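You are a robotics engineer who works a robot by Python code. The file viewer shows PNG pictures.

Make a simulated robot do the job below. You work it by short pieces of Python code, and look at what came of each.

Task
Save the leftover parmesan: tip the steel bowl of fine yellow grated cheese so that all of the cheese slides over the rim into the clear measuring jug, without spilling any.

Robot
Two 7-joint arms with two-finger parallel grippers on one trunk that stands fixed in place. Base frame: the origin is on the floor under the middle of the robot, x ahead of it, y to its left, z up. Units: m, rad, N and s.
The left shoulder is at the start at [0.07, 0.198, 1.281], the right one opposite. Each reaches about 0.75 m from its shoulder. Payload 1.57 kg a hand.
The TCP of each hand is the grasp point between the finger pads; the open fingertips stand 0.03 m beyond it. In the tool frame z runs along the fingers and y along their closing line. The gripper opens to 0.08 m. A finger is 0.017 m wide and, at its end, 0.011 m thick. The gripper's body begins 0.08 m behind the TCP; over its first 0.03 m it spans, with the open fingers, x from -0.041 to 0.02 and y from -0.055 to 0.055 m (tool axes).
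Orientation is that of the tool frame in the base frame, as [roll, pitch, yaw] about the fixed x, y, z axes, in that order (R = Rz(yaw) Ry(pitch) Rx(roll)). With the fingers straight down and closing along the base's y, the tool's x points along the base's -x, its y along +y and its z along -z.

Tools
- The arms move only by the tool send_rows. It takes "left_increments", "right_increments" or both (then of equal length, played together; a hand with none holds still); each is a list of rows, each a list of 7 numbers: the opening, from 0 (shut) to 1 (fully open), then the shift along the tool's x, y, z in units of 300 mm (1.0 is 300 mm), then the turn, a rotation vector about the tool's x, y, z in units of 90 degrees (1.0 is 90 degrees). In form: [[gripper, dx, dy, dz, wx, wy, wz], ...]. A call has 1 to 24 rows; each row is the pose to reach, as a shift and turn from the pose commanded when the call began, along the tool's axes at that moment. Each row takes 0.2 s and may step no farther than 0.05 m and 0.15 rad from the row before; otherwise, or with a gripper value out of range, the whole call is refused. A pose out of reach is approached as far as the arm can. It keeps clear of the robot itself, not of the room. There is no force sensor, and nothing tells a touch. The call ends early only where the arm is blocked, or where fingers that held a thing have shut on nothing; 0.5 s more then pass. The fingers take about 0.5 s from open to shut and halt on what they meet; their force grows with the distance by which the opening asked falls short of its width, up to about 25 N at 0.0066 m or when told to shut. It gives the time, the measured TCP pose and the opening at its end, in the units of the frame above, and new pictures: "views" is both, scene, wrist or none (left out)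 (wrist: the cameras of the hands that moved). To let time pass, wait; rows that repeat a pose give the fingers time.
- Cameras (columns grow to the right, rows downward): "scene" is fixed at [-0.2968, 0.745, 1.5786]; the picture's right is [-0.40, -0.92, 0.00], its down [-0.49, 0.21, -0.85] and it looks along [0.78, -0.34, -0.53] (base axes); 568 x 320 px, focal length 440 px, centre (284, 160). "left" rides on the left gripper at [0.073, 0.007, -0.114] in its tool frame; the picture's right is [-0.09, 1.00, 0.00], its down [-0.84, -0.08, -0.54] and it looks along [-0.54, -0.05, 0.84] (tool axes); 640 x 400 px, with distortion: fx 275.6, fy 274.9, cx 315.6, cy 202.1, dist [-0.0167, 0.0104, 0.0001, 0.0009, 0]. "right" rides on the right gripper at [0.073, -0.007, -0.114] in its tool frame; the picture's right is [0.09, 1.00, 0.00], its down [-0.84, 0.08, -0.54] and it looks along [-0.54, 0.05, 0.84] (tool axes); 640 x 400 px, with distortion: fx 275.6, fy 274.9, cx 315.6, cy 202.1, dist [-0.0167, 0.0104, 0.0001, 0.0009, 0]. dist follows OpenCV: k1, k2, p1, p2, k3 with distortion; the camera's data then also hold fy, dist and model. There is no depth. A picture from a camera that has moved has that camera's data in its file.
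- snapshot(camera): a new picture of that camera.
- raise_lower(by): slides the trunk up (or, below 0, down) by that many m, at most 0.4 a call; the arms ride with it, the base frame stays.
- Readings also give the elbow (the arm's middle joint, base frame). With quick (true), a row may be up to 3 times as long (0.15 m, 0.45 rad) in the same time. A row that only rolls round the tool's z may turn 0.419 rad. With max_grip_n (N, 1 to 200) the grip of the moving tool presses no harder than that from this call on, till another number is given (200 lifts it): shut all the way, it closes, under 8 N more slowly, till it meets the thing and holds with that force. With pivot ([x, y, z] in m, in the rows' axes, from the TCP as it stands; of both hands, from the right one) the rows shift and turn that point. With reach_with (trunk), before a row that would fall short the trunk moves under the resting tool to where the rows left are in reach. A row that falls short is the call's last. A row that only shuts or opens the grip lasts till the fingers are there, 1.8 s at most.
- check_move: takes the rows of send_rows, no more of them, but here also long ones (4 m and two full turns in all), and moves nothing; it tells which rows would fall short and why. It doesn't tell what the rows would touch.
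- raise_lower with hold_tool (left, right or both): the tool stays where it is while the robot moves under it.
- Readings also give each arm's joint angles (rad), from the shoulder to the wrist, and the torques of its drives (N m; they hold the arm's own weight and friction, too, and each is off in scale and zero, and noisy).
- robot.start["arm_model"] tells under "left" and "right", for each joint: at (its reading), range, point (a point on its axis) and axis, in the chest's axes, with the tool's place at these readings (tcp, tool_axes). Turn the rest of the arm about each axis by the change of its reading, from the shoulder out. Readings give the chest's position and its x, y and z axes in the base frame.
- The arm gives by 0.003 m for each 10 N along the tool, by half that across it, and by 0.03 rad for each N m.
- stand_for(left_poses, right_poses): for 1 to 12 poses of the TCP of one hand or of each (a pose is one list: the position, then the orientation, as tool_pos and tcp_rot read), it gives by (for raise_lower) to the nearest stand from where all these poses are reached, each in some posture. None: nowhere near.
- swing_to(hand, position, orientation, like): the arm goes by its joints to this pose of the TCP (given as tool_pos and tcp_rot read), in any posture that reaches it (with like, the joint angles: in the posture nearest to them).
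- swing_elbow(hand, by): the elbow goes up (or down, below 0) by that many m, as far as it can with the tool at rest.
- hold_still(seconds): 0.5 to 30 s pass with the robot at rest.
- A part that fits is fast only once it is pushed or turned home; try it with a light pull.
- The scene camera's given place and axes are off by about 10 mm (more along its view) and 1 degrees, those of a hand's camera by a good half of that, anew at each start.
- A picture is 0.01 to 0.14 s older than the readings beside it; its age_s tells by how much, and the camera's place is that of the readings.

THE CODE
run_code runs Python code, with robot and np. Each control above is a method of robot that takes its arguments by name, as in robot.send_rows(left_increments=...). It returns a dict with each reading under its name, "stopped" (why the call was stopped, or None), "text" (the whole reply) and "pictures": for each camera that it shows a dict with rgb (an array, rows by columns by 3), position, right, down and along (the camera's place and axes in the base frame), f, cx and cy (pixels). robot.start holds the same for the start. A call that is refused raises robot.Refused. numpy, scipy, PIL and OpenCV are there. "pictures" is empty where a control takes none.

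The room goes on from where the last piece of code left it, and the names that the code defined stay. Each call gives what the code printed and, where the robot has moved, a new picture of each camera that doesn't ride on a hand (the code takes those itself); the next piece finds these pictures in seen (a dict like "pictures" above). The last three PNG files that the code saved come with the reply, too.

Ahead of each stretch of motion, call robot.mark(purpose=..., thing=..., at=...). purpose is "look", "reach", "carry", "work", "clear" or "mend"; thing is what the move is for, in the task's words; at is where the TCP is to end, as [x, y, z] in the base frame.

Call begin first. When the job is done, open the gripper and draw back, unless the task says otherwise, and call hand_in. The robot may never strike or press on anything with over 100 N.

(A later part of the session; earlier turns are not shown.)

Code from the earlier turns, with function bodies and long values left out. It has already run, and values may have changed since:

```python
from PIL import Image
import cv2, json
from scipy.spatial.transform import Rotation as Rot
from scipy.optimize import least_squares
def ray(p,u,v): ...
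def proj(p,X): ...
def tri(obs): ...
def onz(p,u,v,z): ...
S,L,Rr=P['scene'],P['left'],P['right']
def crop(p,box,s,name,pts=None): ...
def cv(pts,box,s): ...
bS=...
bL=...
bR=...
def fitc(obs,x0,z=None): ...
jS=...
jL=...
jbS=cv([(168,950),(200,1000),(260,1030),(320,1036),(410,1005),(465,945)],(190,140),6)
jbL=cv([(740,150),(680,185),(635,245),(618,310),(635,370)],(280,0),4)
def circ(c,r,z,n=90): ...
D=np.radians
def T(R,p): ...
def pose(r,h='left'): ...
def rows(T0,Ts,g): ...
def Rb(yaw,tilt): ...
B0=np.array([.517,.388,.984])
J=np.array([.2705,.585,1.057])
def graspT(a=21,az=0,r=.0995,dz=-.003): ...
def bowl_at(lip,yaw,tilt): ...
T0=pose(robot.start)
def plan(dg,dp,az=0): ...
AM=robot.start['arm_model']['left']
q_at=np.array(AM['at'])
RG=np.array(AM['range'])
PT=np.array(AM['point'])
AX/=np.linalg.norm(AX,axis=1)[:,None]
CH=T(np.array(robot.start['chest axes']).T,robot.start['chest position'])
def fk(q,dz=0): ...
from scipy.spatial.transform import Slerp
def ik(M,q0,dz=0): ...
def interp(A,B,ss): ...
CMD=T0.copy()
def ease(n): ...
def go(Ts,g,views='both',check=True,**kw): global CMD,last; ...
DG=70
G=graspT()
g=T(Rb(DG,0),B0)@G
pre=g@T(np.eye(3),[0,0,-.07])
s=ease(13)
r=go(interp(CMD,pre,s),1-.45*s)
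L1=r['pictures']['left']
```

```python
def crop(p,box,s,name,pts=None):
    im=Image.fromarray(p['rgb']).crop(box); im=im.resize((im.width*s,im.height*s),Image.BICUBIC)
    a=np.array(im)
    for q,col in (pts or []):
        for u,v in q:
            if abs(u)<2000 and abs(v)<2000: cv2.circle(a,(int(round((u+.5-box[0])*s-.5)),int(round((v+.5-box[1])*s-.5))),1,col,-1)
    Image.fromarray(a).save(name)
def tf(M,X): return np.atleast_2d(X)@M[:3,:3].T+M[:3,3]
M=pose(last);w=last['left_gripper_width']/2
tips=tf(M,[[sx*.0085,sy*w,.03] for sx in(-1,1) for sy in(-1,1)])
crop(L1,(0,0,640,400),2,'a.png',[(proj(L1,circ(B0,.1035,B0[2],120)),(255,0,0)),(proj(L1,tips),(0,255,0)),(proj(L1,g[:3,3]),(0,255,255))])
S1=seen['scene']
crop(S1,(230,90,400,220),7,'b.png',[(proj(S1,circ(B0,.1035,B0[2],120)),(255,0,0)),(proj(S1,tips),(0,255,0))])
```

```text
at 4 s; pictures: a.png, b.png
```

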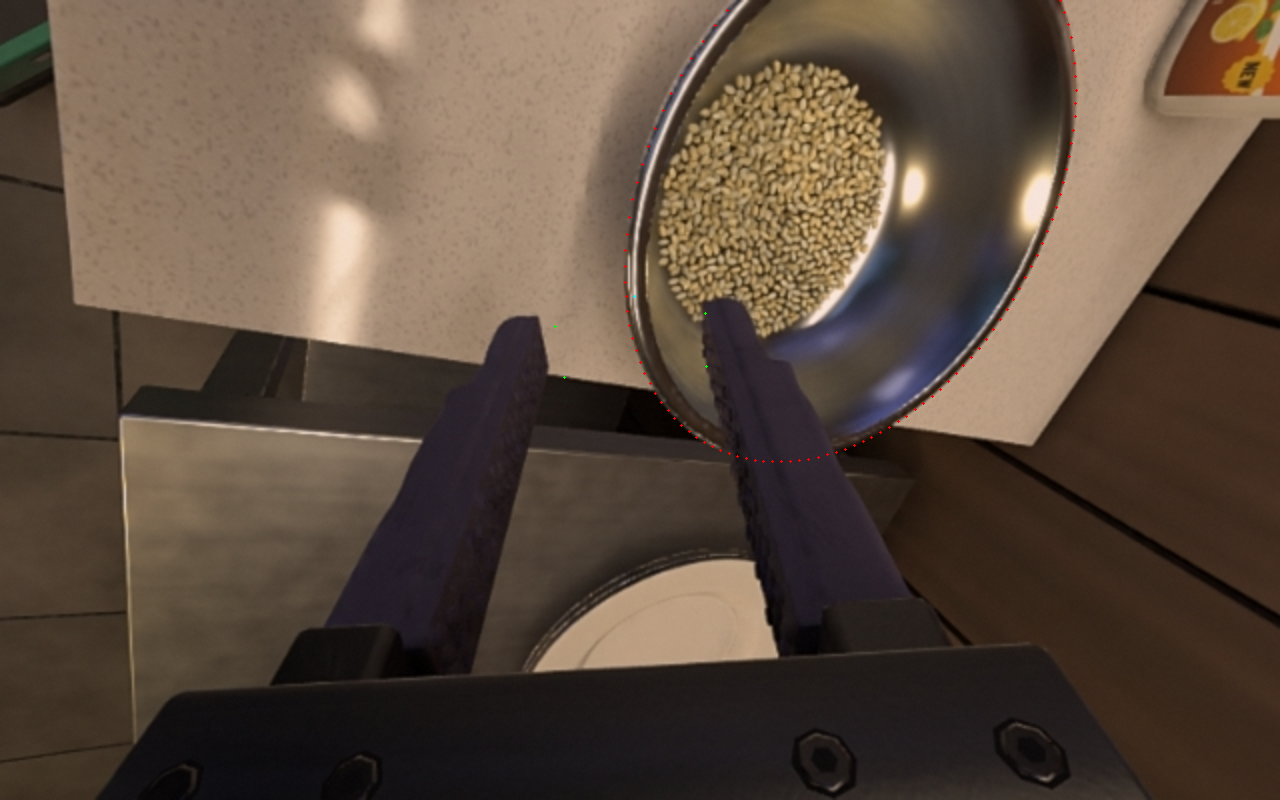

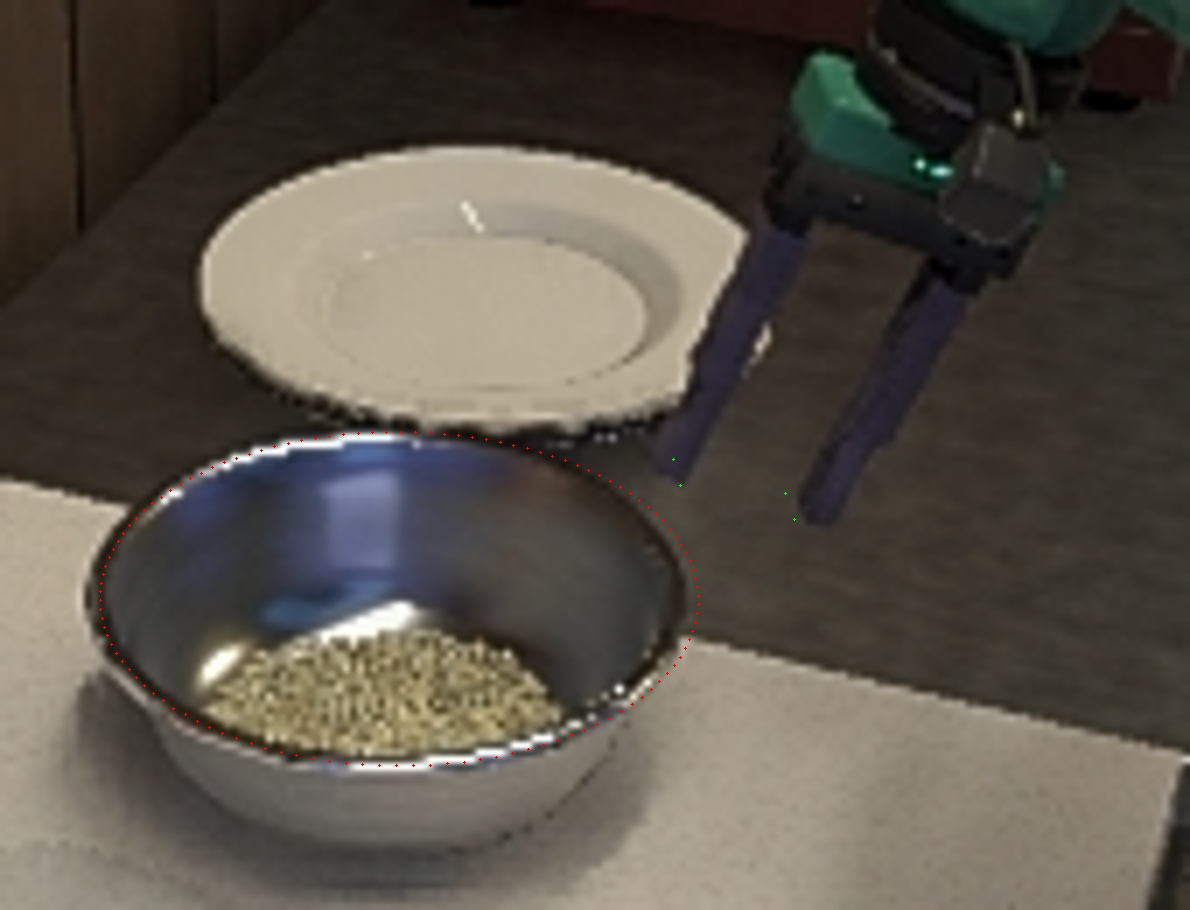

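```python
B0=np.array([.5175,.390,.984])
G=graspT(a=21,r=.0985,dz=-.005)
g=T(Rb(DG,0),B0)@G
robot.mark(purpose='reach',thing='steel bowl',at=g[:3,3].tolist())
s=ease(6)
r=go(interp(CMD,g,s)+[g],list(.55-.25*s)+[0])
L2=r['pictures']['left']
crop(L2,(0,0,640,400),2,'a.png',[(proj(L2,circ([.517,.388],.1035,B0[2],120)),(255,0,0))])
crop(r['pictures']['scene'],(230,90,400,220),7,'b.png',[(proj(S1,circ([.5165,.3925],.1044,B0[2],120)),(255,0,0))])
```

```text
stopped None t 6.6 pos [0.481 0.297 0.979] err [-2.811 -0.74   0.4  ] rot err [ 0.225  0.272 -0.232] w 0.0087
 q [-1.049, 2.428, 0.494, 1.925, 1.412, -1.025, 0.791] tq [10.93, 1.88, 4.68, -1.36, -0.62, -0.04, -0.02] el [0.2539, 0.3536, 1.3582] chest [0.0032, 0.0021, 1.2806]
at 7 s; pictures: scene, a.png, b.png
```

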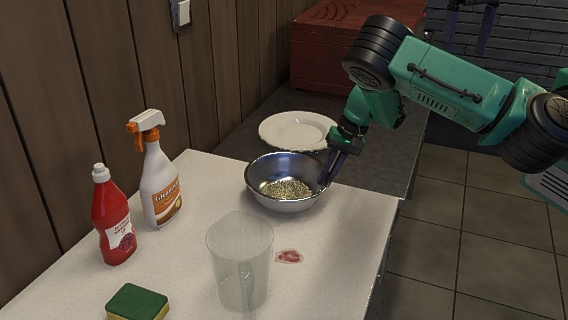

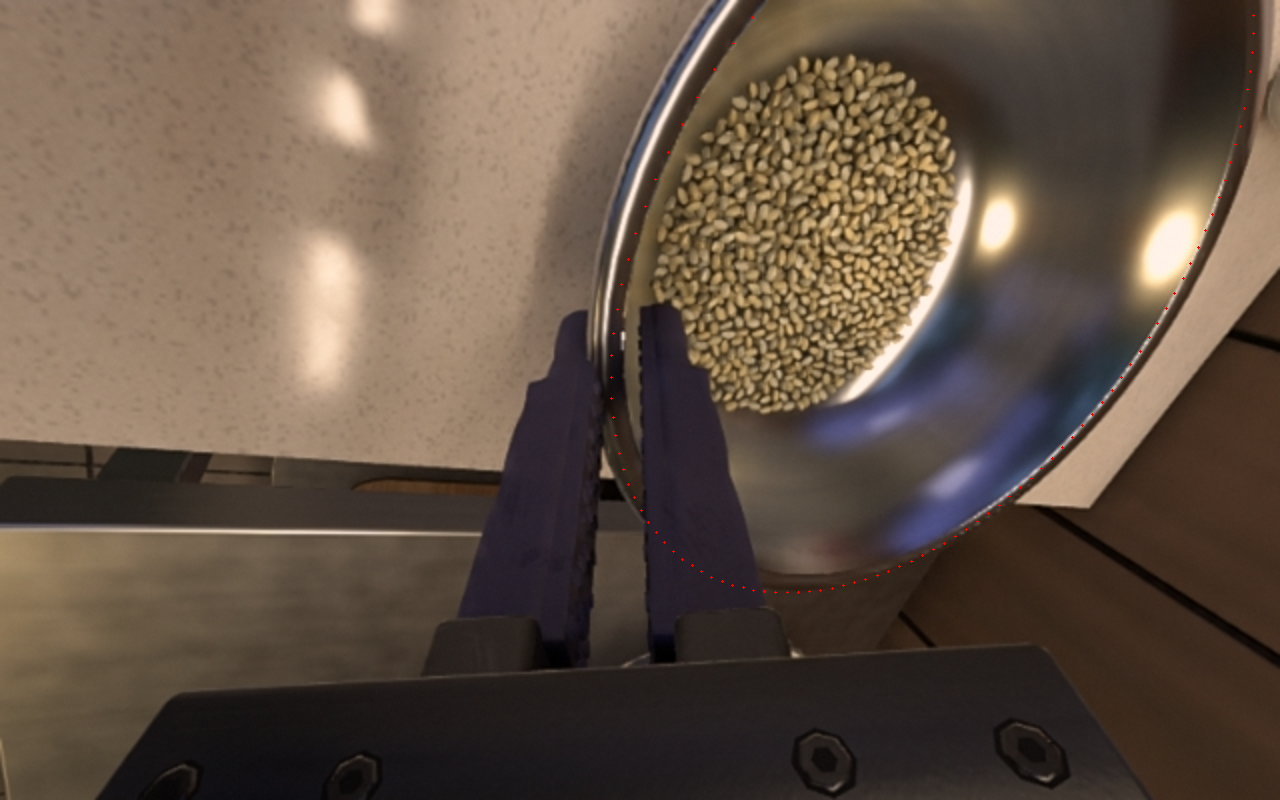

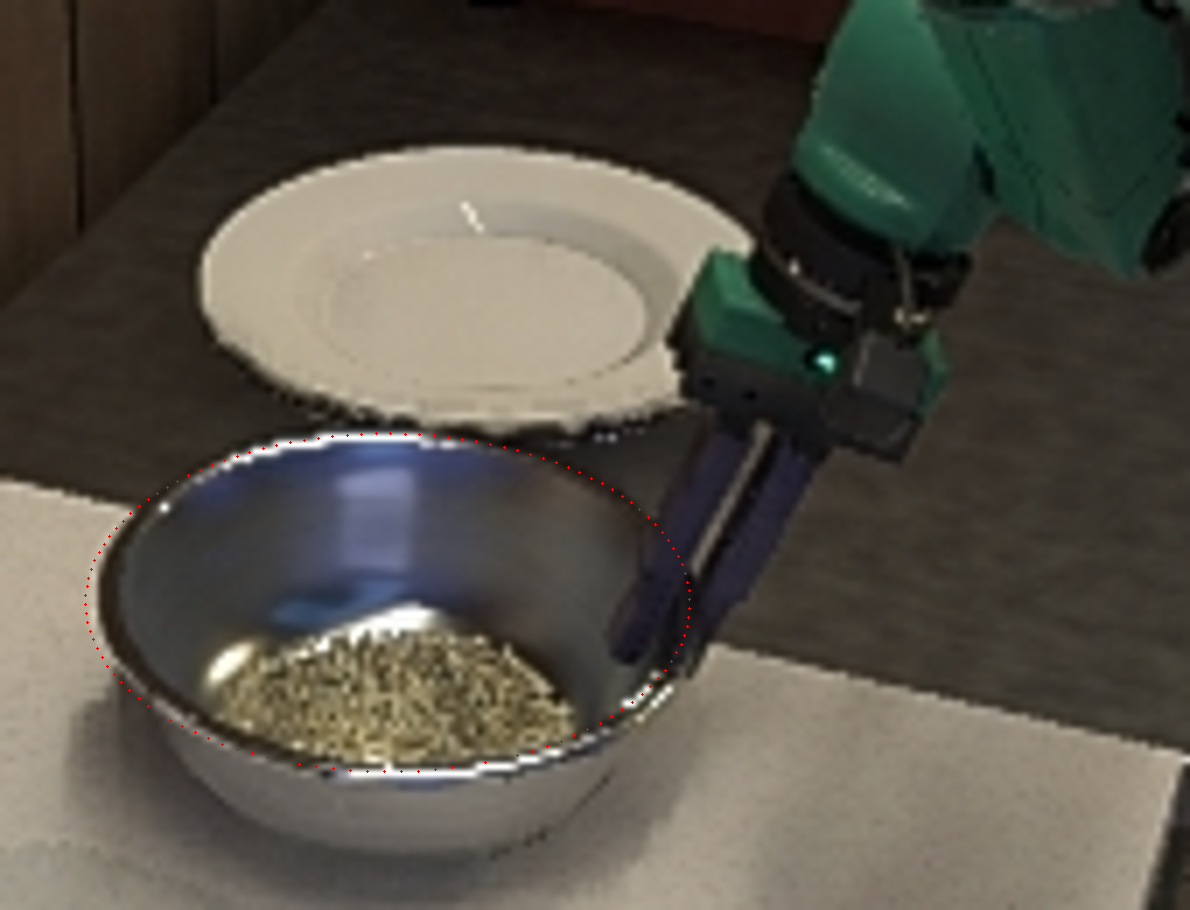

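```python
Mg=pose(last);gCMD=CMD.copy()
L2=robot.snapshot(camera='left')['pictures']['left']
S2g=robot.snapshot(camera='scene')['pictures']['scene']
s=ease(8)
Ts=[T(Rb(DG+10*u**2,0),B0+np.array([-.02*u**2,.015*u**2,.10*u]))@G for u in s]
robot.mark(purpose='carry',thing='steel bowl',at=Ts[-1][:3,3].tolist())
r=go(Ts,0)
L3=r['pictures']['left'];S3=r['pictures']['scene']
Bg=T(Rb(DG,0),[.515,.386,.984]);HB=np.linalg.inv(Mg)@Bg
rim=circ([0,0],.1035,0,120)
Bn=pose(r)@HB
crop(L3,(0,0,640,400),2,'a.png',[(proj(L3,tf(Bn,rim)),(255,0,0))])
crop(S3,(190,60,400,240),5,'b.png',[(proj(S3,tf(Bn,rim)),(255,0,0))])
```

```text
stopped None t 8.8 pos [0.479 0.309 1.079] err [-1.296  1.104 -0.3  ] rot err [ 0.225 -0.162 -0.058] w 0.0087
 q [-0.794, 2.37, 0.56, 1.951, 1.662, -1.267, 0.745] tq [10.43, 3.67, 5.83, -2.88, -1.09, -0.42, 0.02] el [0.2232, 0.3641, 1.3975] chest [0.0033, 0.0023, 1.2806]
at 9 s; pictures: scene, a.png, b.png
```

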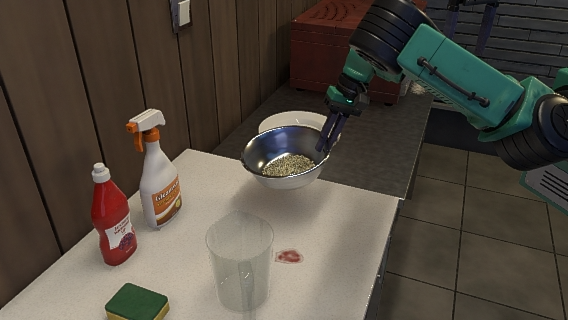

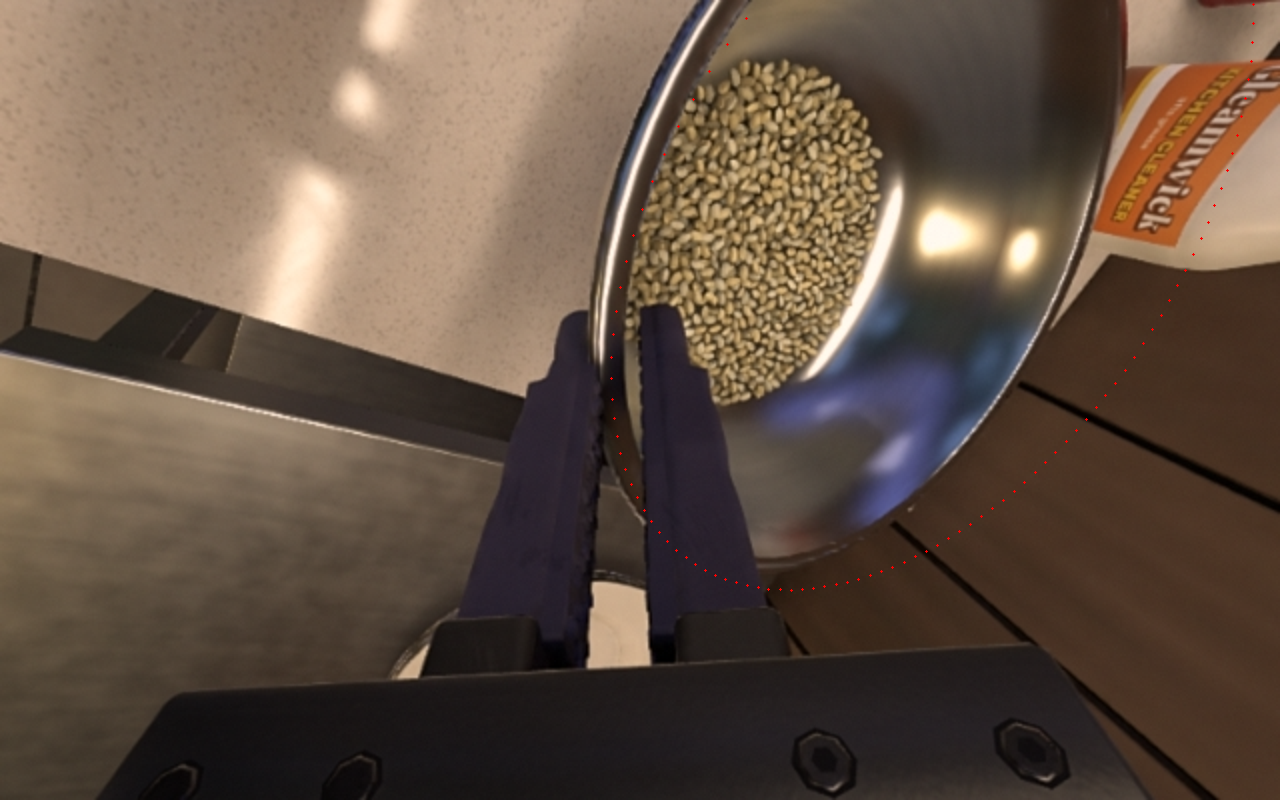

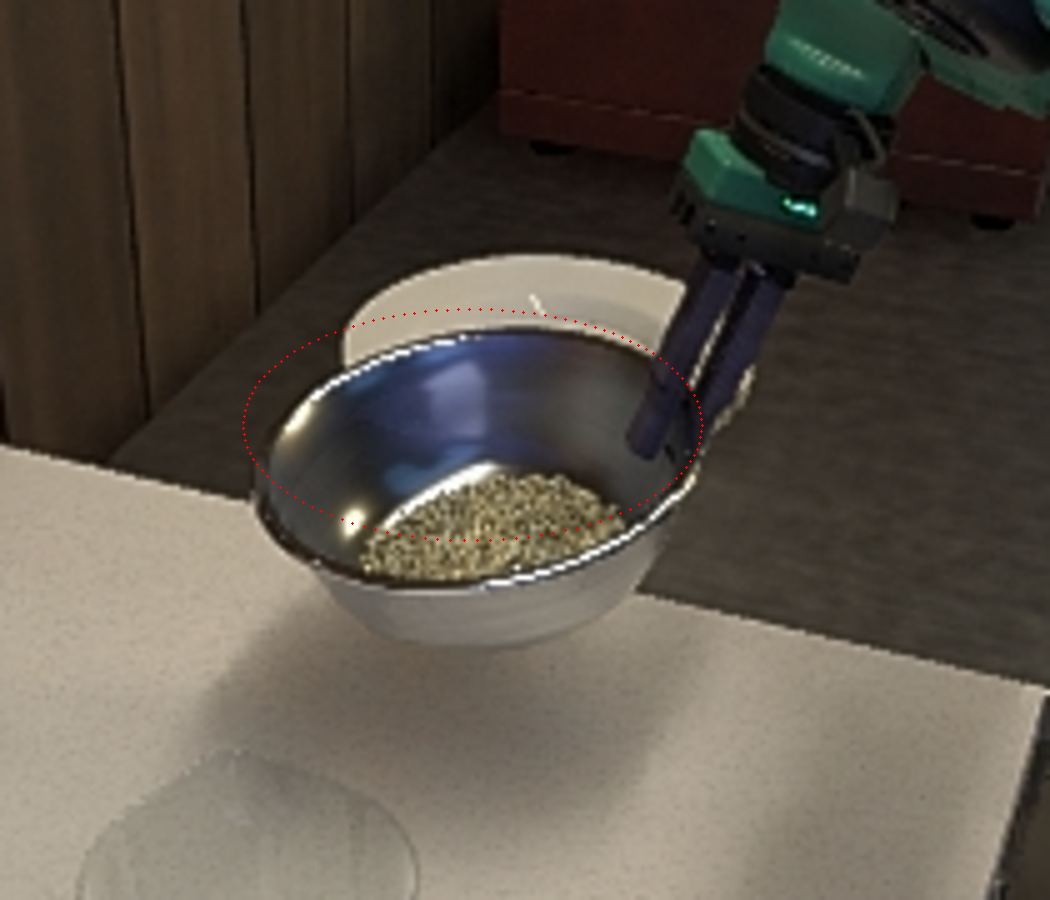

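```python
L3b=robot.snapshot(camera='left')['pictures']['left'];R3=robot.snapshot(camera='right')['pictures']['right'];S3b=robot.snapshot(camera='scene')['pictures']['scene']
M3=pose(last)
crop(L3b,(260,0,600,300),4,'a.png')
crop(R3,(340,0,640,250),4,'b.png')
crop(L1,(230,0,560,250),4,'c.png')
```

```text
at 9 s; pictures: a.png, b.png, c.png
```

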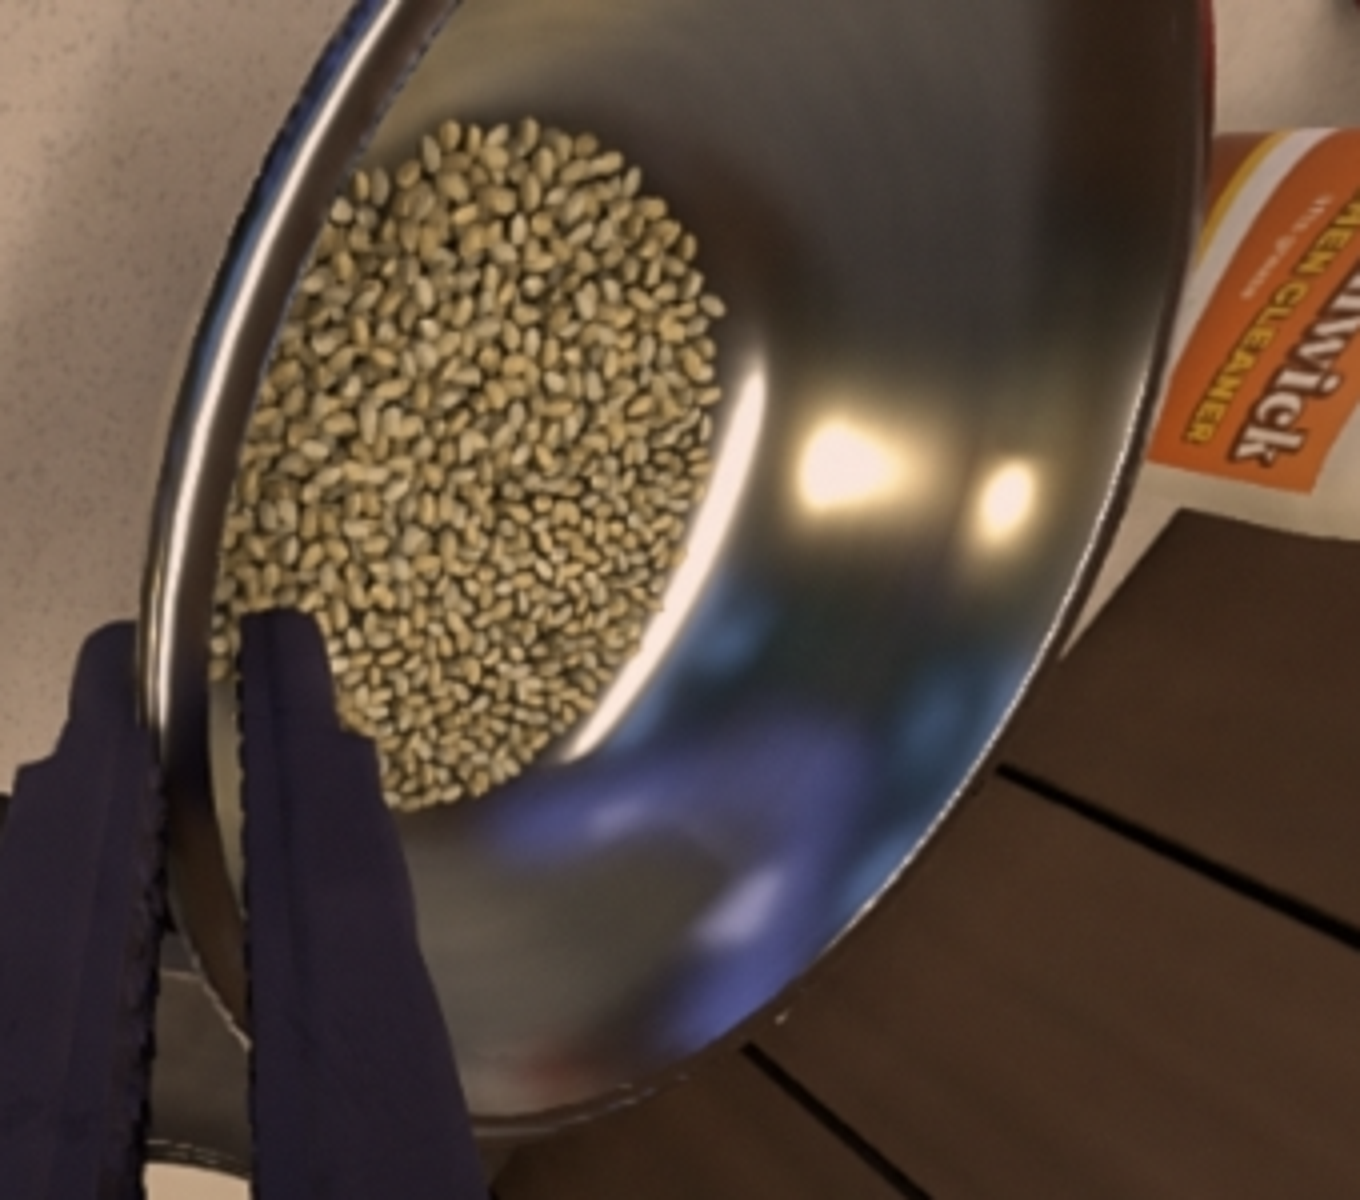

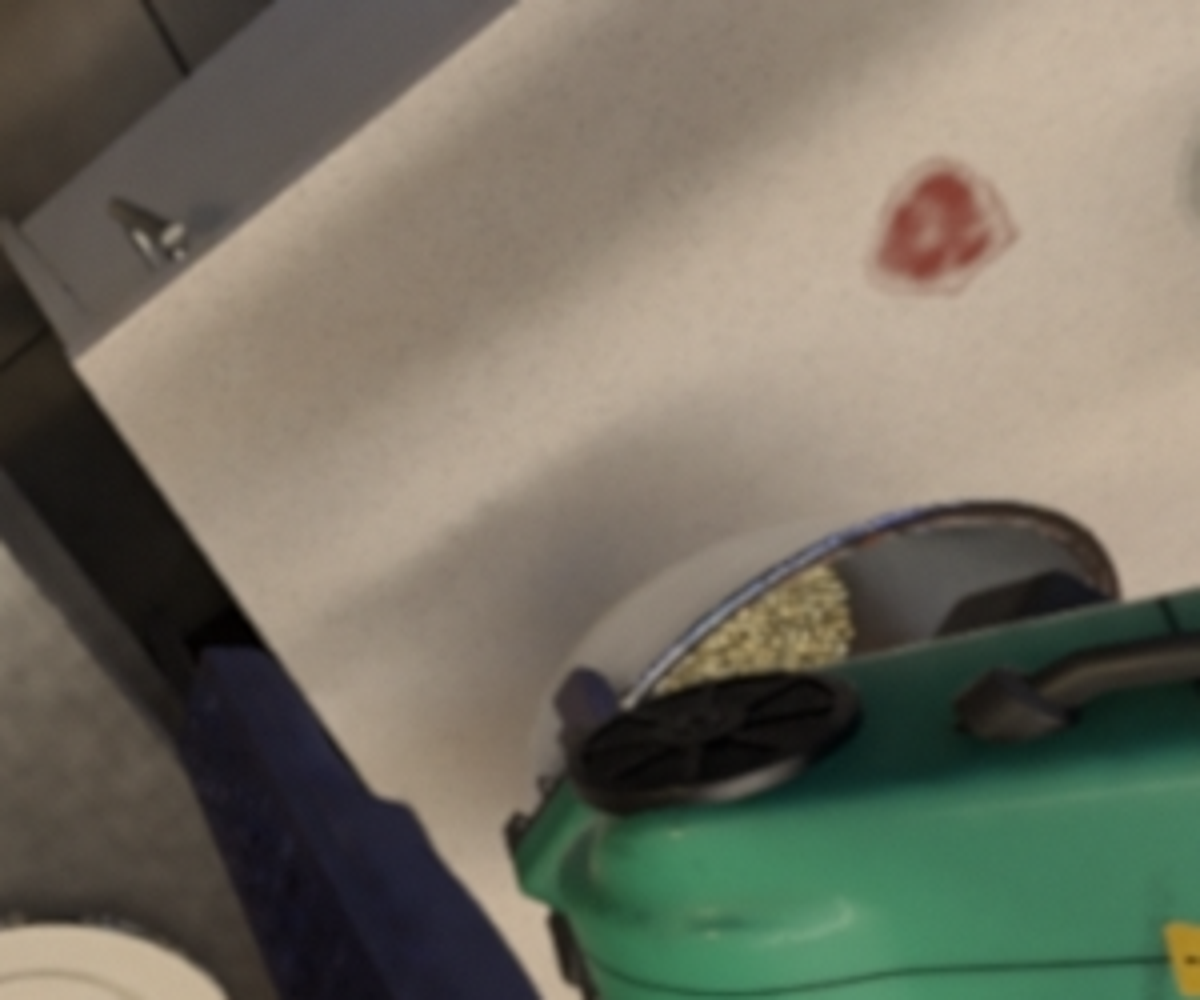

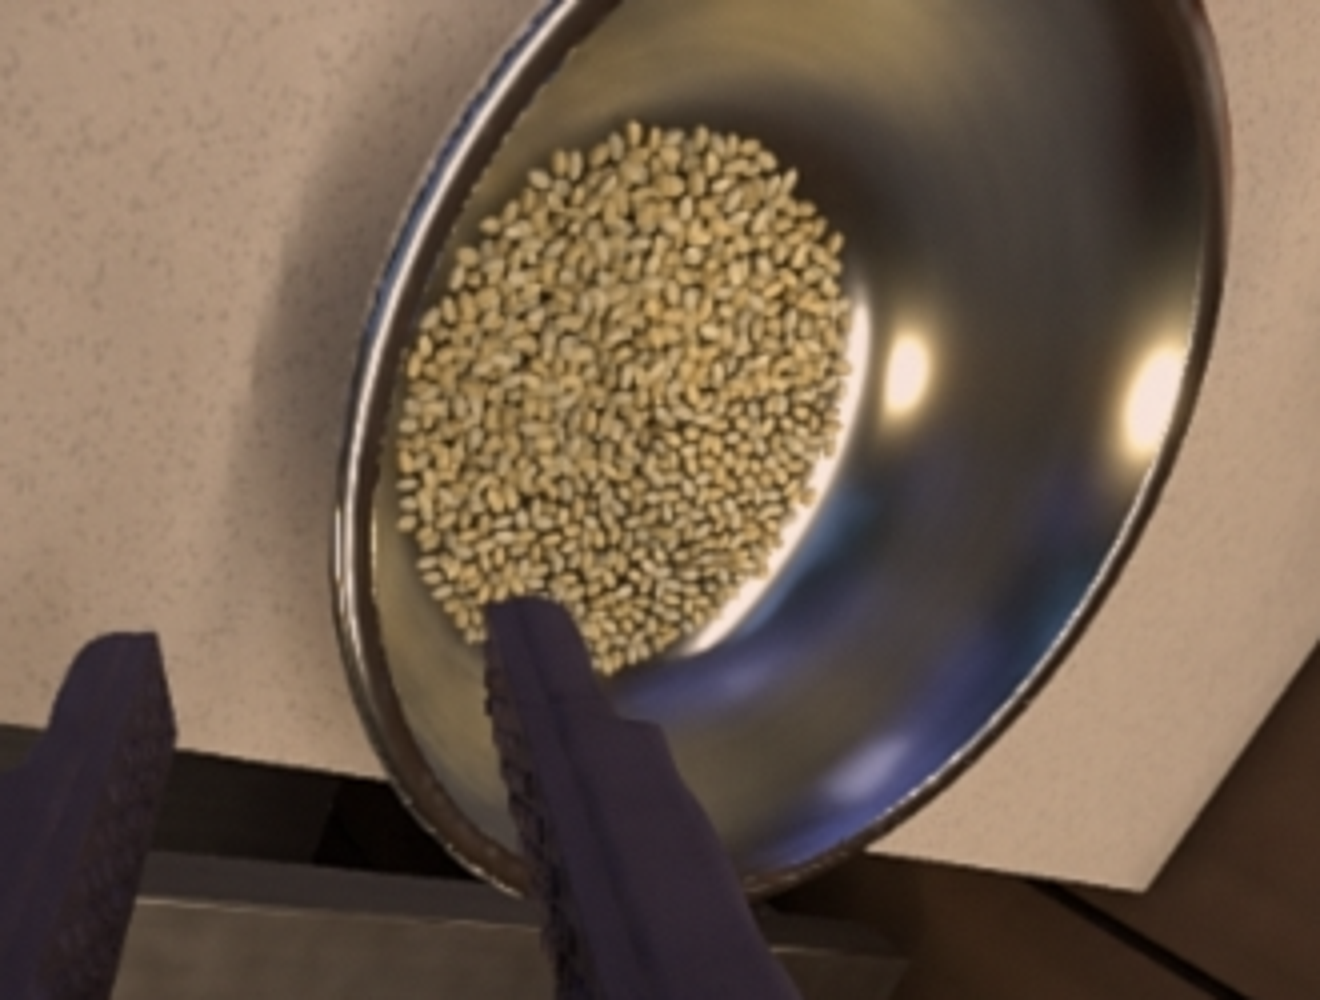

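```python
def adj(p,x):
    A=np.stack([p['right'],p['down'],p['along']],1);A2=A@Rot.from_rotvec(x[:3]).as_matrix()
    q=dict(p);q['right'],q['down'],q['along']=A2.T;q['position']=p['position']+A@x[3:];return q
def rimres(p,pts,B,R,rb):
    # pixel distance of outline points from the outer silhouette of a torus
    X=tf(B,circ([0,0],R,0,720));dv=X-p['position'];dist=np.linalg.norm(dv,axis=1);dv/=dist[:,None]
    cd=B[:3,3]-p['position'];cd/=np.linalg.norm(cd);out=[]
    for u,v in pts:
        o,d=ray(p,u,v);i=np.argmax(dv@d);n=np.cross(dv[i-1],dv[(i+1)%720]);n/=np.linalg.norm(n)
        if n@cd>0:n=-n
        out.append((n@(d-dv[i])-rb/dist[i])*p['f'])
    return np.array(out)
bL1=cv([(548,3),(480,90),(405,215),(355,380),(331,560),(345,680),(390,790),(490,888),(865,852),(1000,740),(1110,600),(1190,410),(1231,190),(1205,10)],(230,0),4)
bL1i=cv([(615,8),(520,120),(440,260),(385,450),(376,560),(405,700),(470,825)],(230,0),4)
bL3=cv([(355,3),(280,125),(205,300),(155,490),(137,640),(178,945),(245,1045),(510,1137),(685,1080),(1060,655),(1140,470),(1185,280),(1207,150)],(260,0),4)
bL3i=cv([(462,3),(365,160),(285,320),(230,500),(208,700),(235,890)],(260,0),4)
bR3=cv([(622,697),(700,618),(820,540),(980,500),(1075,520),(1117,585)],(340,0),4)
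bS3=cv([(252,495),(275,432),(345,368),(430,336),(520,326),(620,343),(695,485),(640,540),(560,578),(450,595),(350,582),(280,545)],(190,60),5)
M1=None
# tool pose at L1 from its camera pose
def camT(p): return T(np.stack([p['right'],p['down'],p['along']],1),p['position'])
TC=np.linalg.inv(T0)@camT(L);M1=camT(L1)@np.linalg.inv(TC)
def unpack(x):
    return dict(cL=x[0:6],cS=x[6:12],cR=x[12:18],R=x[18],rb=x[19],B0=x[20:23],hb=x[23:28],J=x[28:31],Rj=x[31],zc=x[32],Rjb=x[33],c1=x[34:36],c2=x[36:38],st=x[38:40],tip=x[40:42])
def HBof(h): return HB@T(Rot.from_rotvec([h[3],h[4],0]).as_matrix(),h[:3])
def f(x,verbose=False):
    u=unpack(x);l0,l1,l3=[adj(p,u['cL']) for p in (L,L1,L3b)];s=adj(S,u['cS']);r0,r3=adj(Rr,u['cR']),adj(R3,u['cR'])
    Br=T(np.eye(3),u['B0']);Bh=M3@HBof(u['hb']);R,rb=u['R'],u['rb'];Jt=T(np.eye(3),u['J']);Jb=T(np.eye(3),[*u['J'][:2],u['zc']])
    o=[rimres(s,bS,Br,R,rb),rimres(l0,bL,Br,R,rb),rimres(r0,bR,Br,R,rb),rimres(l1,bL1,Br,R,rb),rimres(l1,bL1i,Br,R,-rb),
       rimres(l3,bL3,Bh,R,rb),rimres(l3,bL3i,Bh,R,-rb),rimres(r3,bR3,Bh,R,rb),rimres(s,bS3,Bh,R,rb),
       rimres(s,jS,Jt,u['Rj'],.001),rimres(l0,jL,Jt,u['Rj'],.001),rimres(s,jbS,Jb,u['Rjb'],0),rimres(l0,jbL,Jb,u['Rjb'],0)]
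    for k,obs in [('c1',[(s,187.3,148.3),(l0,415.8,299.3),(l1,515.6,222.6)]),('c2',[(s,399.3,198.3),(r0,358.6,89.8),(l1,37,151)]),('st',[(s,289.5,256.2),(l0,385.8,110),(r0,572.2,58.5)])]:
        for p,a,b in obs:o.append(proj(p,[*u[k],u['zc']])[0]-[a,b])
    tp=tf(M1,[[.0085,-u['tip'][0],u['tip'][1]],[.0085,u['tip'][0],u['tip'][1]]])
    o.append((proj(l1,tp)-np.array(cv([(157,633),(487,603)],(230,0),4))).ravel()*[1,.3,1,.3])
    o.append((proj(s,tp)-np.array(cv([(682,484),(801,519)],(230,90),7))).ravel())
    o+= [u['cL']/np.r_[[.007]*3,[.004]*3],u['cR']/np.r_[[.007]*3,[.004]*3],u['cS']/np.r_[[.012]*3,[.008]*3],[(u['tip'][1]-.03)/.002]]
    if verbose:
        for a in o:print(np.round(a,1))
    return np.concatenate(o)
x0=np.r_[np.zeros(18),.1,.0035,.517,.389,.983,0,0,-.02,0,.2,*J,.06,.913,.05,.847,.564,.402,.128,.32,.465,.023,.03]
res=least_squares(f,x0,x_scale=.01,diff_step=None,loss='soft_l1');U=unpack(res.x);f(res.x,True)
sd=unpack(np.sqrt(np.diag(np.linalg.inv(res.jac.T@res.jac))))
for k in U:print(k,np.round(U[k]*1000,1),np.round(sd[k]*1000,1))
print(HBof(U['hb']))
```

```text
[ 0.9 -0.2 -0.5 -0.2 -0.  -0.1 -0.  -0.9 -0.2 -0.1 -0.4 -0.4]
[ 0.1 -0.7 -0.7  0.1  0.8 -0.4 -0.6 -0.1  0.3 -0.   0.2]
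[ 0.1  0.3  0.1  0.  -0.2 -0.2 -0.2 -0.1 -0.3 -0.3 -0.7 -0.4 -0. ]
[ 0.3 -0.2  0.1 -1.8 -0.8  0.1  0.9  1.1 -0.  -0.2  0.2 -0.8 -0.1  0.4]
[ 1.5  0.9  0.5 -0.5 -0.5 -2.   0.8]
[-0.2  0.3  0.1 -0.2 -0.1  1.6  0.4 -1.3  0.2  0.4  0.3 -0.7 -0.2]
[ 0.1 -0.9  0.1  0.4 -0.  -0.7]
[-0.7 -0.4  0.   0.   0.6  0.3]
[ 0.8 -0.2  0.5  0.5  0.2 -0.3  0.2  0.2  0.3 -0.1 -0.2  0.3]
[-0.1  0.  -0.2  0.5  0.1 -0.  -0.1  0.5  0.6 -0.1 -0.7]
[-0.1 -0.4  0.   0.4 -0.3 -0.1 -0.3  0.  -0.1  0.4  0.5]
[ 0.4  0.2 -0.  -0.  -0.2  0.4]
[ 0.4 -0.  -0.4 -0.4 -0.3]
[-0.5  0.3]
[ 0.2 -0.5]
[-0.3  0.3]
[-0.4 -0.5]
[0.2 0.3]
[-0.2 -0.1]
[ 0.4 -0.2]
[1.1 0.6]
[-0.3 -0.6]
[ 0.3  0.2 -0.3  0.3]
[ 16.9   6.5 -17.6  -3.9]
[-0.1 -0.1  0.4  0.6  0.7  0.7]
[-1.1  0.1 -0.3 -0.6  0.2  0.3]
[-0.1  0.2 -0.7 -0.4 -0.4  0.4]
[-0.]
cL [-0.4 -0.4  2.8  2.3  2.8  2.9] [2.4 2.8 4.9 0.6 1.5 3.4]
cS [-0.8  2.8 -8.7 -3.2 -3.1  3. ] [4.5 4.9 5.6 4.8 5.1 5.4]
cR [-7.7  0.8 -2.2 -2.4  1.   1.4] [5.8 5.1 5.3 2.9 3.  3.4]
R 99.7 0.7
rb 4.0 0.1
B0 [522.8 389.2 981.6] [2.4 1.3 3.2]
hb [ -3.    0.2 -17.  -13.5 154.6] [1.4 2.1 3.  7.1 6.8]
J [ 273.2  584.8 1057.9] [2.6 1.8 3.9]
Rj 58.8 0.6
zc 912.9 3.8
Rjb 48.2 1.2
c1 [850.3 564.5] [5.4 3.4]
c2 [407.5 126. ] [2.3 1.8]
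st [326.2 461.8] [2.5 2. ]
tip [23.  29.9] [0.7 1.9]
[[-0.007  1.     0.016 -0.002]
 [ 0.869 -0.002  0.494  0.082]
 [ 0.494  0.017 -0.869  0.044]
 [ 0.     0.     0.     1.   ]]
at 9 s; pictures: none, as the robot has not moved
```

```python
f_old=f
def f(x):
    o=f_old(x);u=unpack(x);s=adj(S,u['cS'])
    tp=tf(M1,[[.0085,u['tip'][0],u['tip'][1]],[.0085,-u['tip'][0],u['tip'][1]]])
    o[-23:-19]=(proj(s,tp)-np.array(cv([(682,484),(801,519)],(230,90),7))).ravel();return o
res=least_squares(f,res.x,x_scale=.01,loss='soft_l1');U=unpack(res.x);print(res.fun[-27:])
for k in U:print(k,np.round(U[k]*1000,1))
H=HBof(U['hb']);print(H)
Bn=M3@H;print(Bn,Rot.from_matrix(Bn[:3,:3]).as_euler('ZYX',degrees=True))
print('bead at grip in tool',tf(H,[-U['R'],0,0]),'lip',tf(H,[U['R'],0,0]))
```

```text
[ 0.056  0.415 -0.038  0.509 -0.184  0.416  0.208  0.793 -0.057  0.043  0.278  0.547  0.609  0.995 -1.15   0.09  -0.404 -0.609  0.19   0.483 -0.065  0.141
 -0.7   -0.316 -0.235  0.401 -0.369]
cL [-0.4  0.3  1.9  2.2  2.4  4. ]
cS [-0.8  1.7 -8.4 -2.5 -1.9  3.2]
cR [-8.   0.6 -2.8 -2.4  0.8  1.9]
R 99.8
rb 4.0
B0 [523.2 389.6 980.2]
hb [ -2.5  -0.1 -18.3 -13.9 154.4]
J [ 273.4  585.  1056.3]
Rj 58.8
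zc 911.4
Rjb 48.3
c1 [851.2 565.5]
c2 [408.1 126. ]
st [326.4 462.2]
tip [22.9 29.3]
[[-0.007  1.     0.016 -0.002]
 [ 0.869 -0.002  0.494  0.082]
 [ 0.494  0.017 -0.869  0.046]
 [ 0.     0.     0.     1.   ]]
[[ 0.179 -0.984  0.008  0.497]
 [ 0.972  0.178  0.155  0.4  ]
 [-0.154 -0.02   0.988  1.065]
 [ 0.     0.     0.     1.   ]] [79.568  8.847 -1.148]
bead at grip in tool [[-0.001 -0.005 -0.004]] lip [[-0.003  0.169  0.095]]
at 9 s; pictures: none, as the robot has not moved
```

```python
J=U['J'].copy();RJ=U['Rj'];LIP=np.array([U['R'],0,0])
prof=np.array([(0.104,0.003),(.103,-.004),(0.0975,-0.008),(0.089,-0.032),(0.079,-0.052),(0.067,-0.064),(0.05,-0.070),(0,-0.070)])
pp=np.concatenate([np.linspace(a,b,15) for a,b in zip(prof[:-1],prof[1:])])
t=np.linspace(-np.pi,np.pi,120,endpoint=False);rj=RJ+.001+.011*np.clip(1-np.abs(t)/.55,0,1)
JR=np.stack([J[0]+rj*np.cos(t+D(-14)),J[1]+rj*np.sin(t+D(-14)),np.full(120,J[2])],1)
JW=np.concatenate([JR-[0,0,k] for k in np.linspace(0,.12,13)])
def clear(B,X=JW):
    Y=tf(np.linalg.inv(B),X);rz=np.stack([np.hypot(Y[:,0],Y[:,1]),Y[:,2]],1)
    return np.linalg.norm(rz[:,None]-pp[None],axis=2).min()
SPR=np.concatenate([circ([.55,.69],.055,z,20) for z in np.linspace(.92,1.21,10)])
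DP=161;d=Rb(DP,0)[:,0]
def hfor(tilt,c=.011,back=.018):
    for h in np.arange(.09,-.02,-.001):
        if clear(bowl_at(J-back*d+[0,0,h],DP,tilt))<c:return h+.001
    return h
for tl in [40,45,50,60,70,80,90,100,110,120,130]:print(tl,round(hfor(tl),3))
Gi=np.linalg.inv(H)
Bs=CMD@H;e0=Rot.from_matrix(Bs[:3,:3]).as_euler('ZYX',degrees=True)
Be=bowl_at(J-.02*d+[0,0,hfor(48,.018)],DP,48)
def carry(Bs,Be,ss):
    e0=Rot.from_matrix(Bs[:3,:3]).as_euler('ZYX',degrees=True);e1=Rot.from_matrix(Be[:3,:3]).as_euler('ZYX',degrees=True)
    out=[]
    for u in ss:
        e=e0+(e1-e0)*np.array([u,u**2,u]);p=Bs[:3,3]+(Be[:3,3]-Bs[:3,3])*np.array([1-(1-u)**1.5,u,1-(1-u)**1.5])
        out.append(T(Rot.from_euler('ZYX',e,degrees=True).as_matrix(),p))
    return out
Bc=carry(Bs,Be,ease(22))
print([round(clear(b),3) for b in Bc]);print([round(clear(b,SPR),3) for b in Bc])
print(robot.check_move(left_increments=rows(CMD,[b@Gi for b in Bc],0))['text'])
full=[b@Gi for b in Bc[1::2]]+[bowl_at(J-.018*d+[0,0,hfor(tl)],DP,tl)@Gi for tl in range(60,141,10)]
print(robot.check_move(left_increments=rows(CMD,full,0))['text'])
```

```text
40 0.038
45 0.034
50 0.029
60 0.019
70 0.01
80 0.003
90 -0.0
100 0.001
110 0.001
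120 0.002
130 0.004
[np.float64(0.122), np.float64(0.118), np.float64(0.111), np.float64(0.102), np.float64(0.092), np.float64(0.081), np.float64(0.07), np.float64(0.059), np.float64(0.05), np.float64(0.044), np.float64(0.036), np.float64(0.029), np.float64(0.025), np.float64(0.021), np.float64(0.019), np.float64(0.018), np.float64(0.018), np.float64(0.019), np.float64(0.019), np.float64(0.019), np.float64(0.019), np.float64(0.019)]
[np.float64(0.137), np.float64(0.135), np.float64(0.132), np.float64(0.128), np.float64(0.123), np.float64(0.118), np.float64(0.114), np.float64(0.111), np.float64(0.106), np.float64(0.102), np.float64(0.098), np.float64(0.095), np.float64(0.092), np.float64(0.091), np.float64(0.089), np.float64(0.088), np.float64(0.087), np.float64(0.088), np.float64(0.088), np.float64(0.088), np.float64(0.087), np.float64(0.087)]
every row is in reach
every row is in reach
at 9 s; pictures: scene
```

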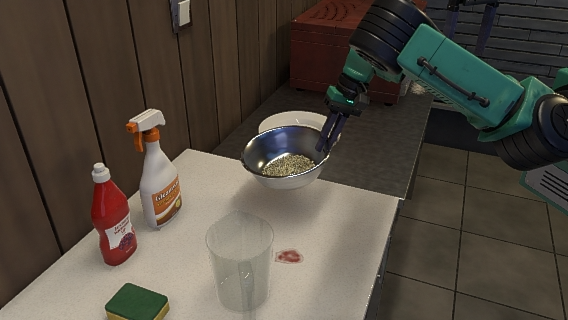

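```python
Ts=[b@Gi for b in Bc]
robot.mark(purpose='carry',thing='steel bowl',at=Ts[-1][:3,3].tolist())
r=go(Ts,0)
def show(r,box=(150,90,350,320)):
    global l,s_
    l=adj(r['pictures']['left'],U['cL']);s_=adj(r['pictures']['scene'],U['cS'])
    Bn=pose(r)@H;rim=tf(Bn,circ([0,0],U['R'],0,72));lip=tf(Bn,LIP)[0]
    print('bowl ypr',Rot.from_matrix(Bn[:3,:3]).as_euler('ZYX',degrees=True),'lip rel (d,s,z)',Rb(DP,0).T@(lip-J),'clear',round(clear(Bn),4))
    crop(l,(240,0,640,320),3,'a.png',[(proj(l,rim),(255,0,0)),(proj(l,JR[::3]),(0,255,0)),(proj(l,J),(0,255,255))])
    crop(s_,box,5,'b.png',[(proj(s_,rim),(255,0,0)),(proj(s_,JR[::3]),(0,255,0)),(proj(s_,J),(0,255,255))])
show(r)
```

```text
stopped None t 14.2 pos [0.412 0.534 1.239] err [-2.829 -1.173  0.986] rot err [-0.177 -0.272 -0.127] w 0.0087
 q [-0.017, 1.714, 0.431, 1.415, 1.801, -1.709, 1.175] tq [6.18, 12.75, 6.99, -0.03, -0.54, 0.25, -0.05] el [0.0947, 0.445, 1.3271] chest [0.0035, 0.0032, 1.2812]
bowl ypr [160.961  47.821  -0.327] lip rel (d,s,z) [-0.017  0.002  0.039] clear 0.02
at 14 s; pictures: scene, a.png, b.png
```

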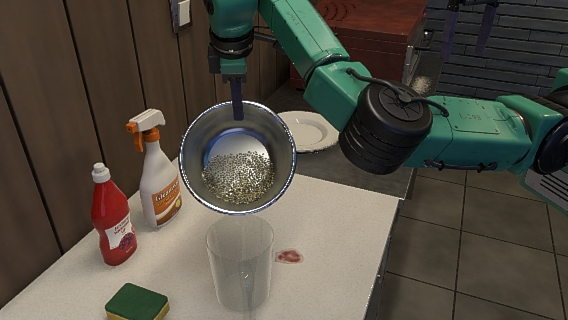

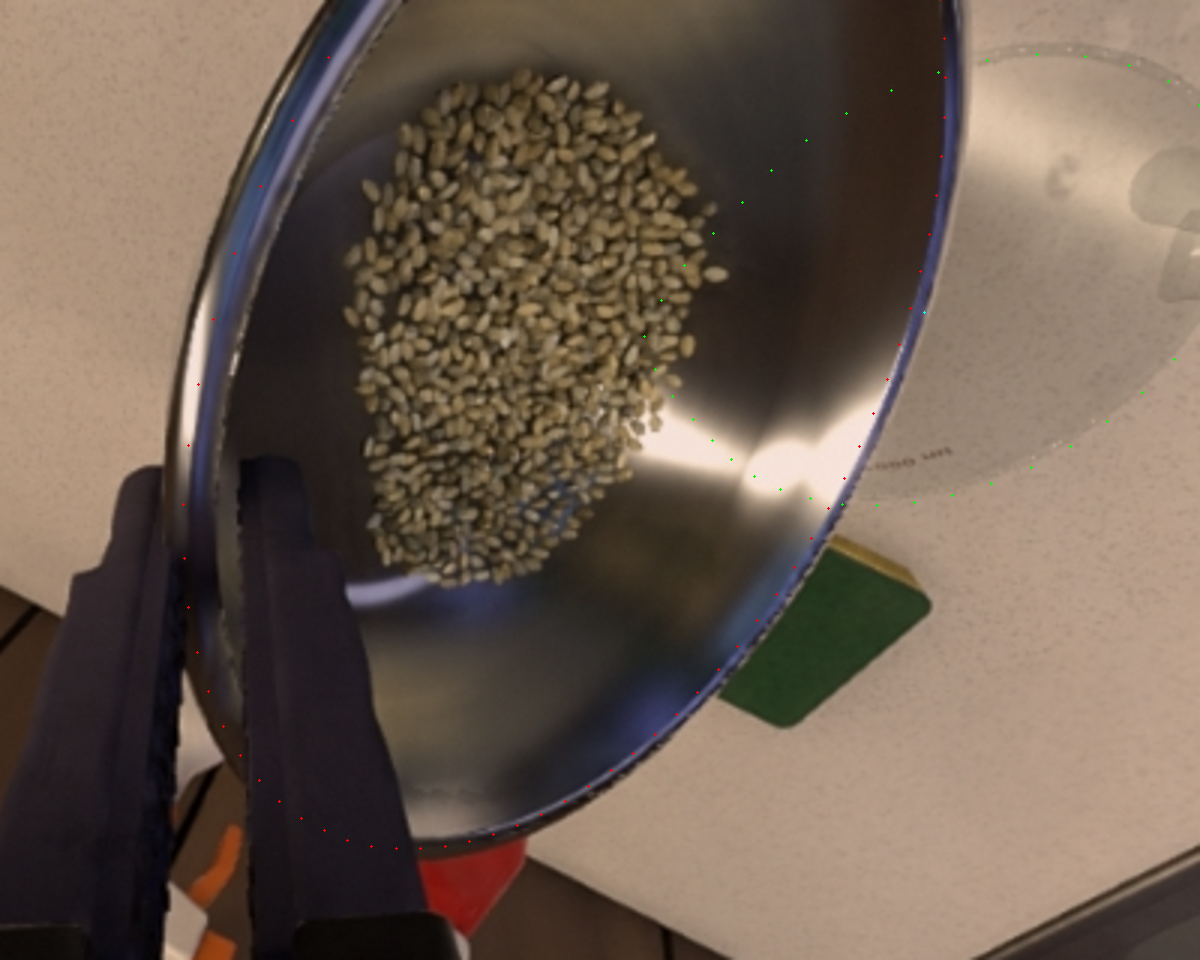

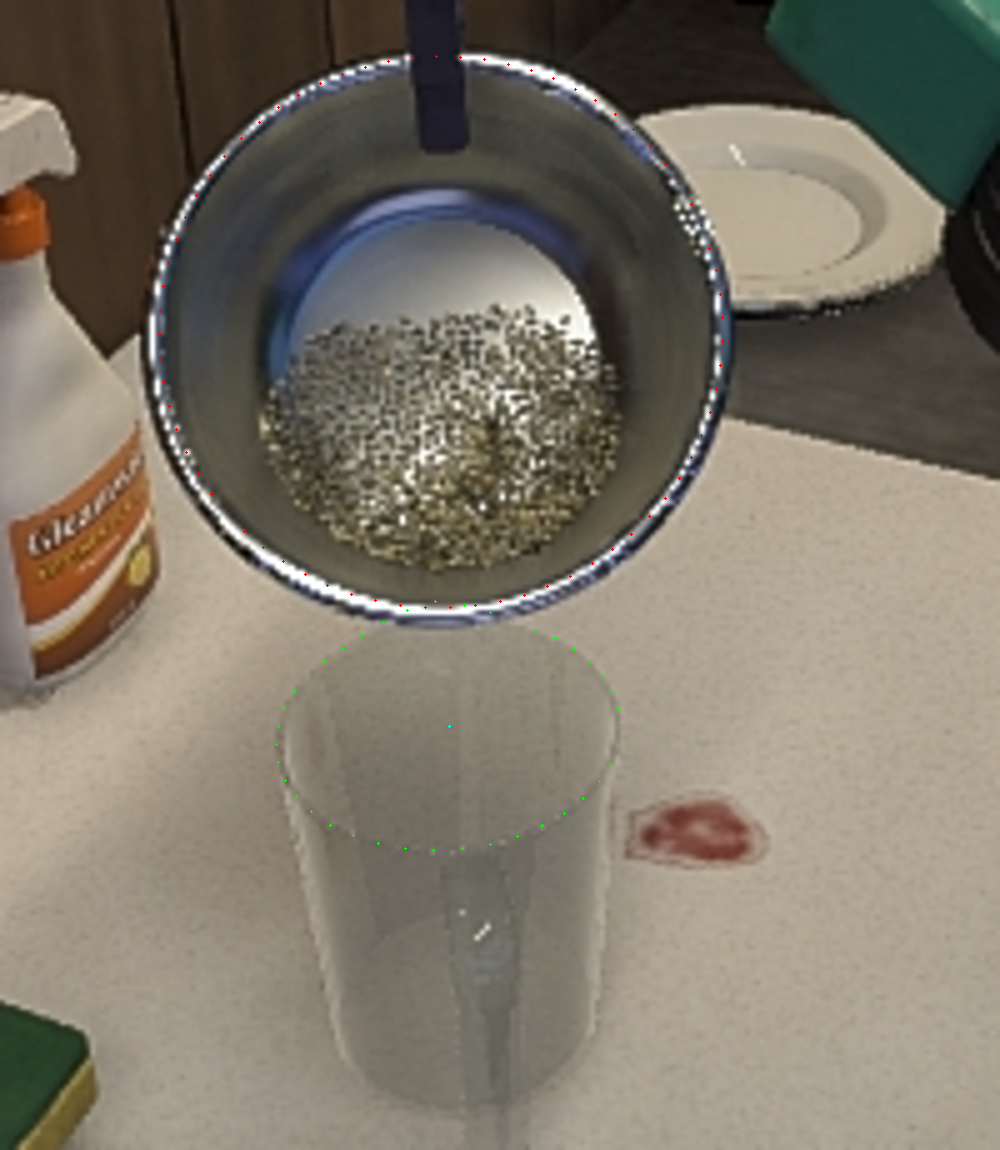

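```python
def hl(tl): return np.interp(tl,[48,60,70,80,90,100,135],[.038,.023,.013,.006,.003,.003,.005])
def pourT(tl,back=.02,side=0,dh=0): return bowl_at(J-back*d+side*Rb(DP,0)[:,1]+[0,0,hl(tl)+dh],DP,tl)@np.linalg.inv(H)
s=ease(14)
Ts=[pourT(48+28*u) for u in s]
robot.mark(purpose='work',thing='tip the grated cheese into the measuring jug',at=pourT(115)[:3,3].tolist())
r=go(Ts,0);show(r)
```

```text
stopped None t 18.3 pos [0.334 0.56  1.254] err [-2.468 -1.986  0.818] rot err [-0.274 -0.121 -0.386] w 0.0087
 q [-0.084, 1.105, 1.213, 1.66, 1.539, -1.965, 1.059] tq [3.84, 13.61, 3.5, 3.27, 0.11, 0.82, 0.01] el [0.0725, 0.4332, 1.1924] chest [0.0027, 0.0022, 1.2819]
bowl ypr [162.105  75.718   0.778] lip rel (d,s,z) [-0.017  0.004  0.01 ] clear 0.0152
at 18 s; pictures: scene, a.png, b.png
```

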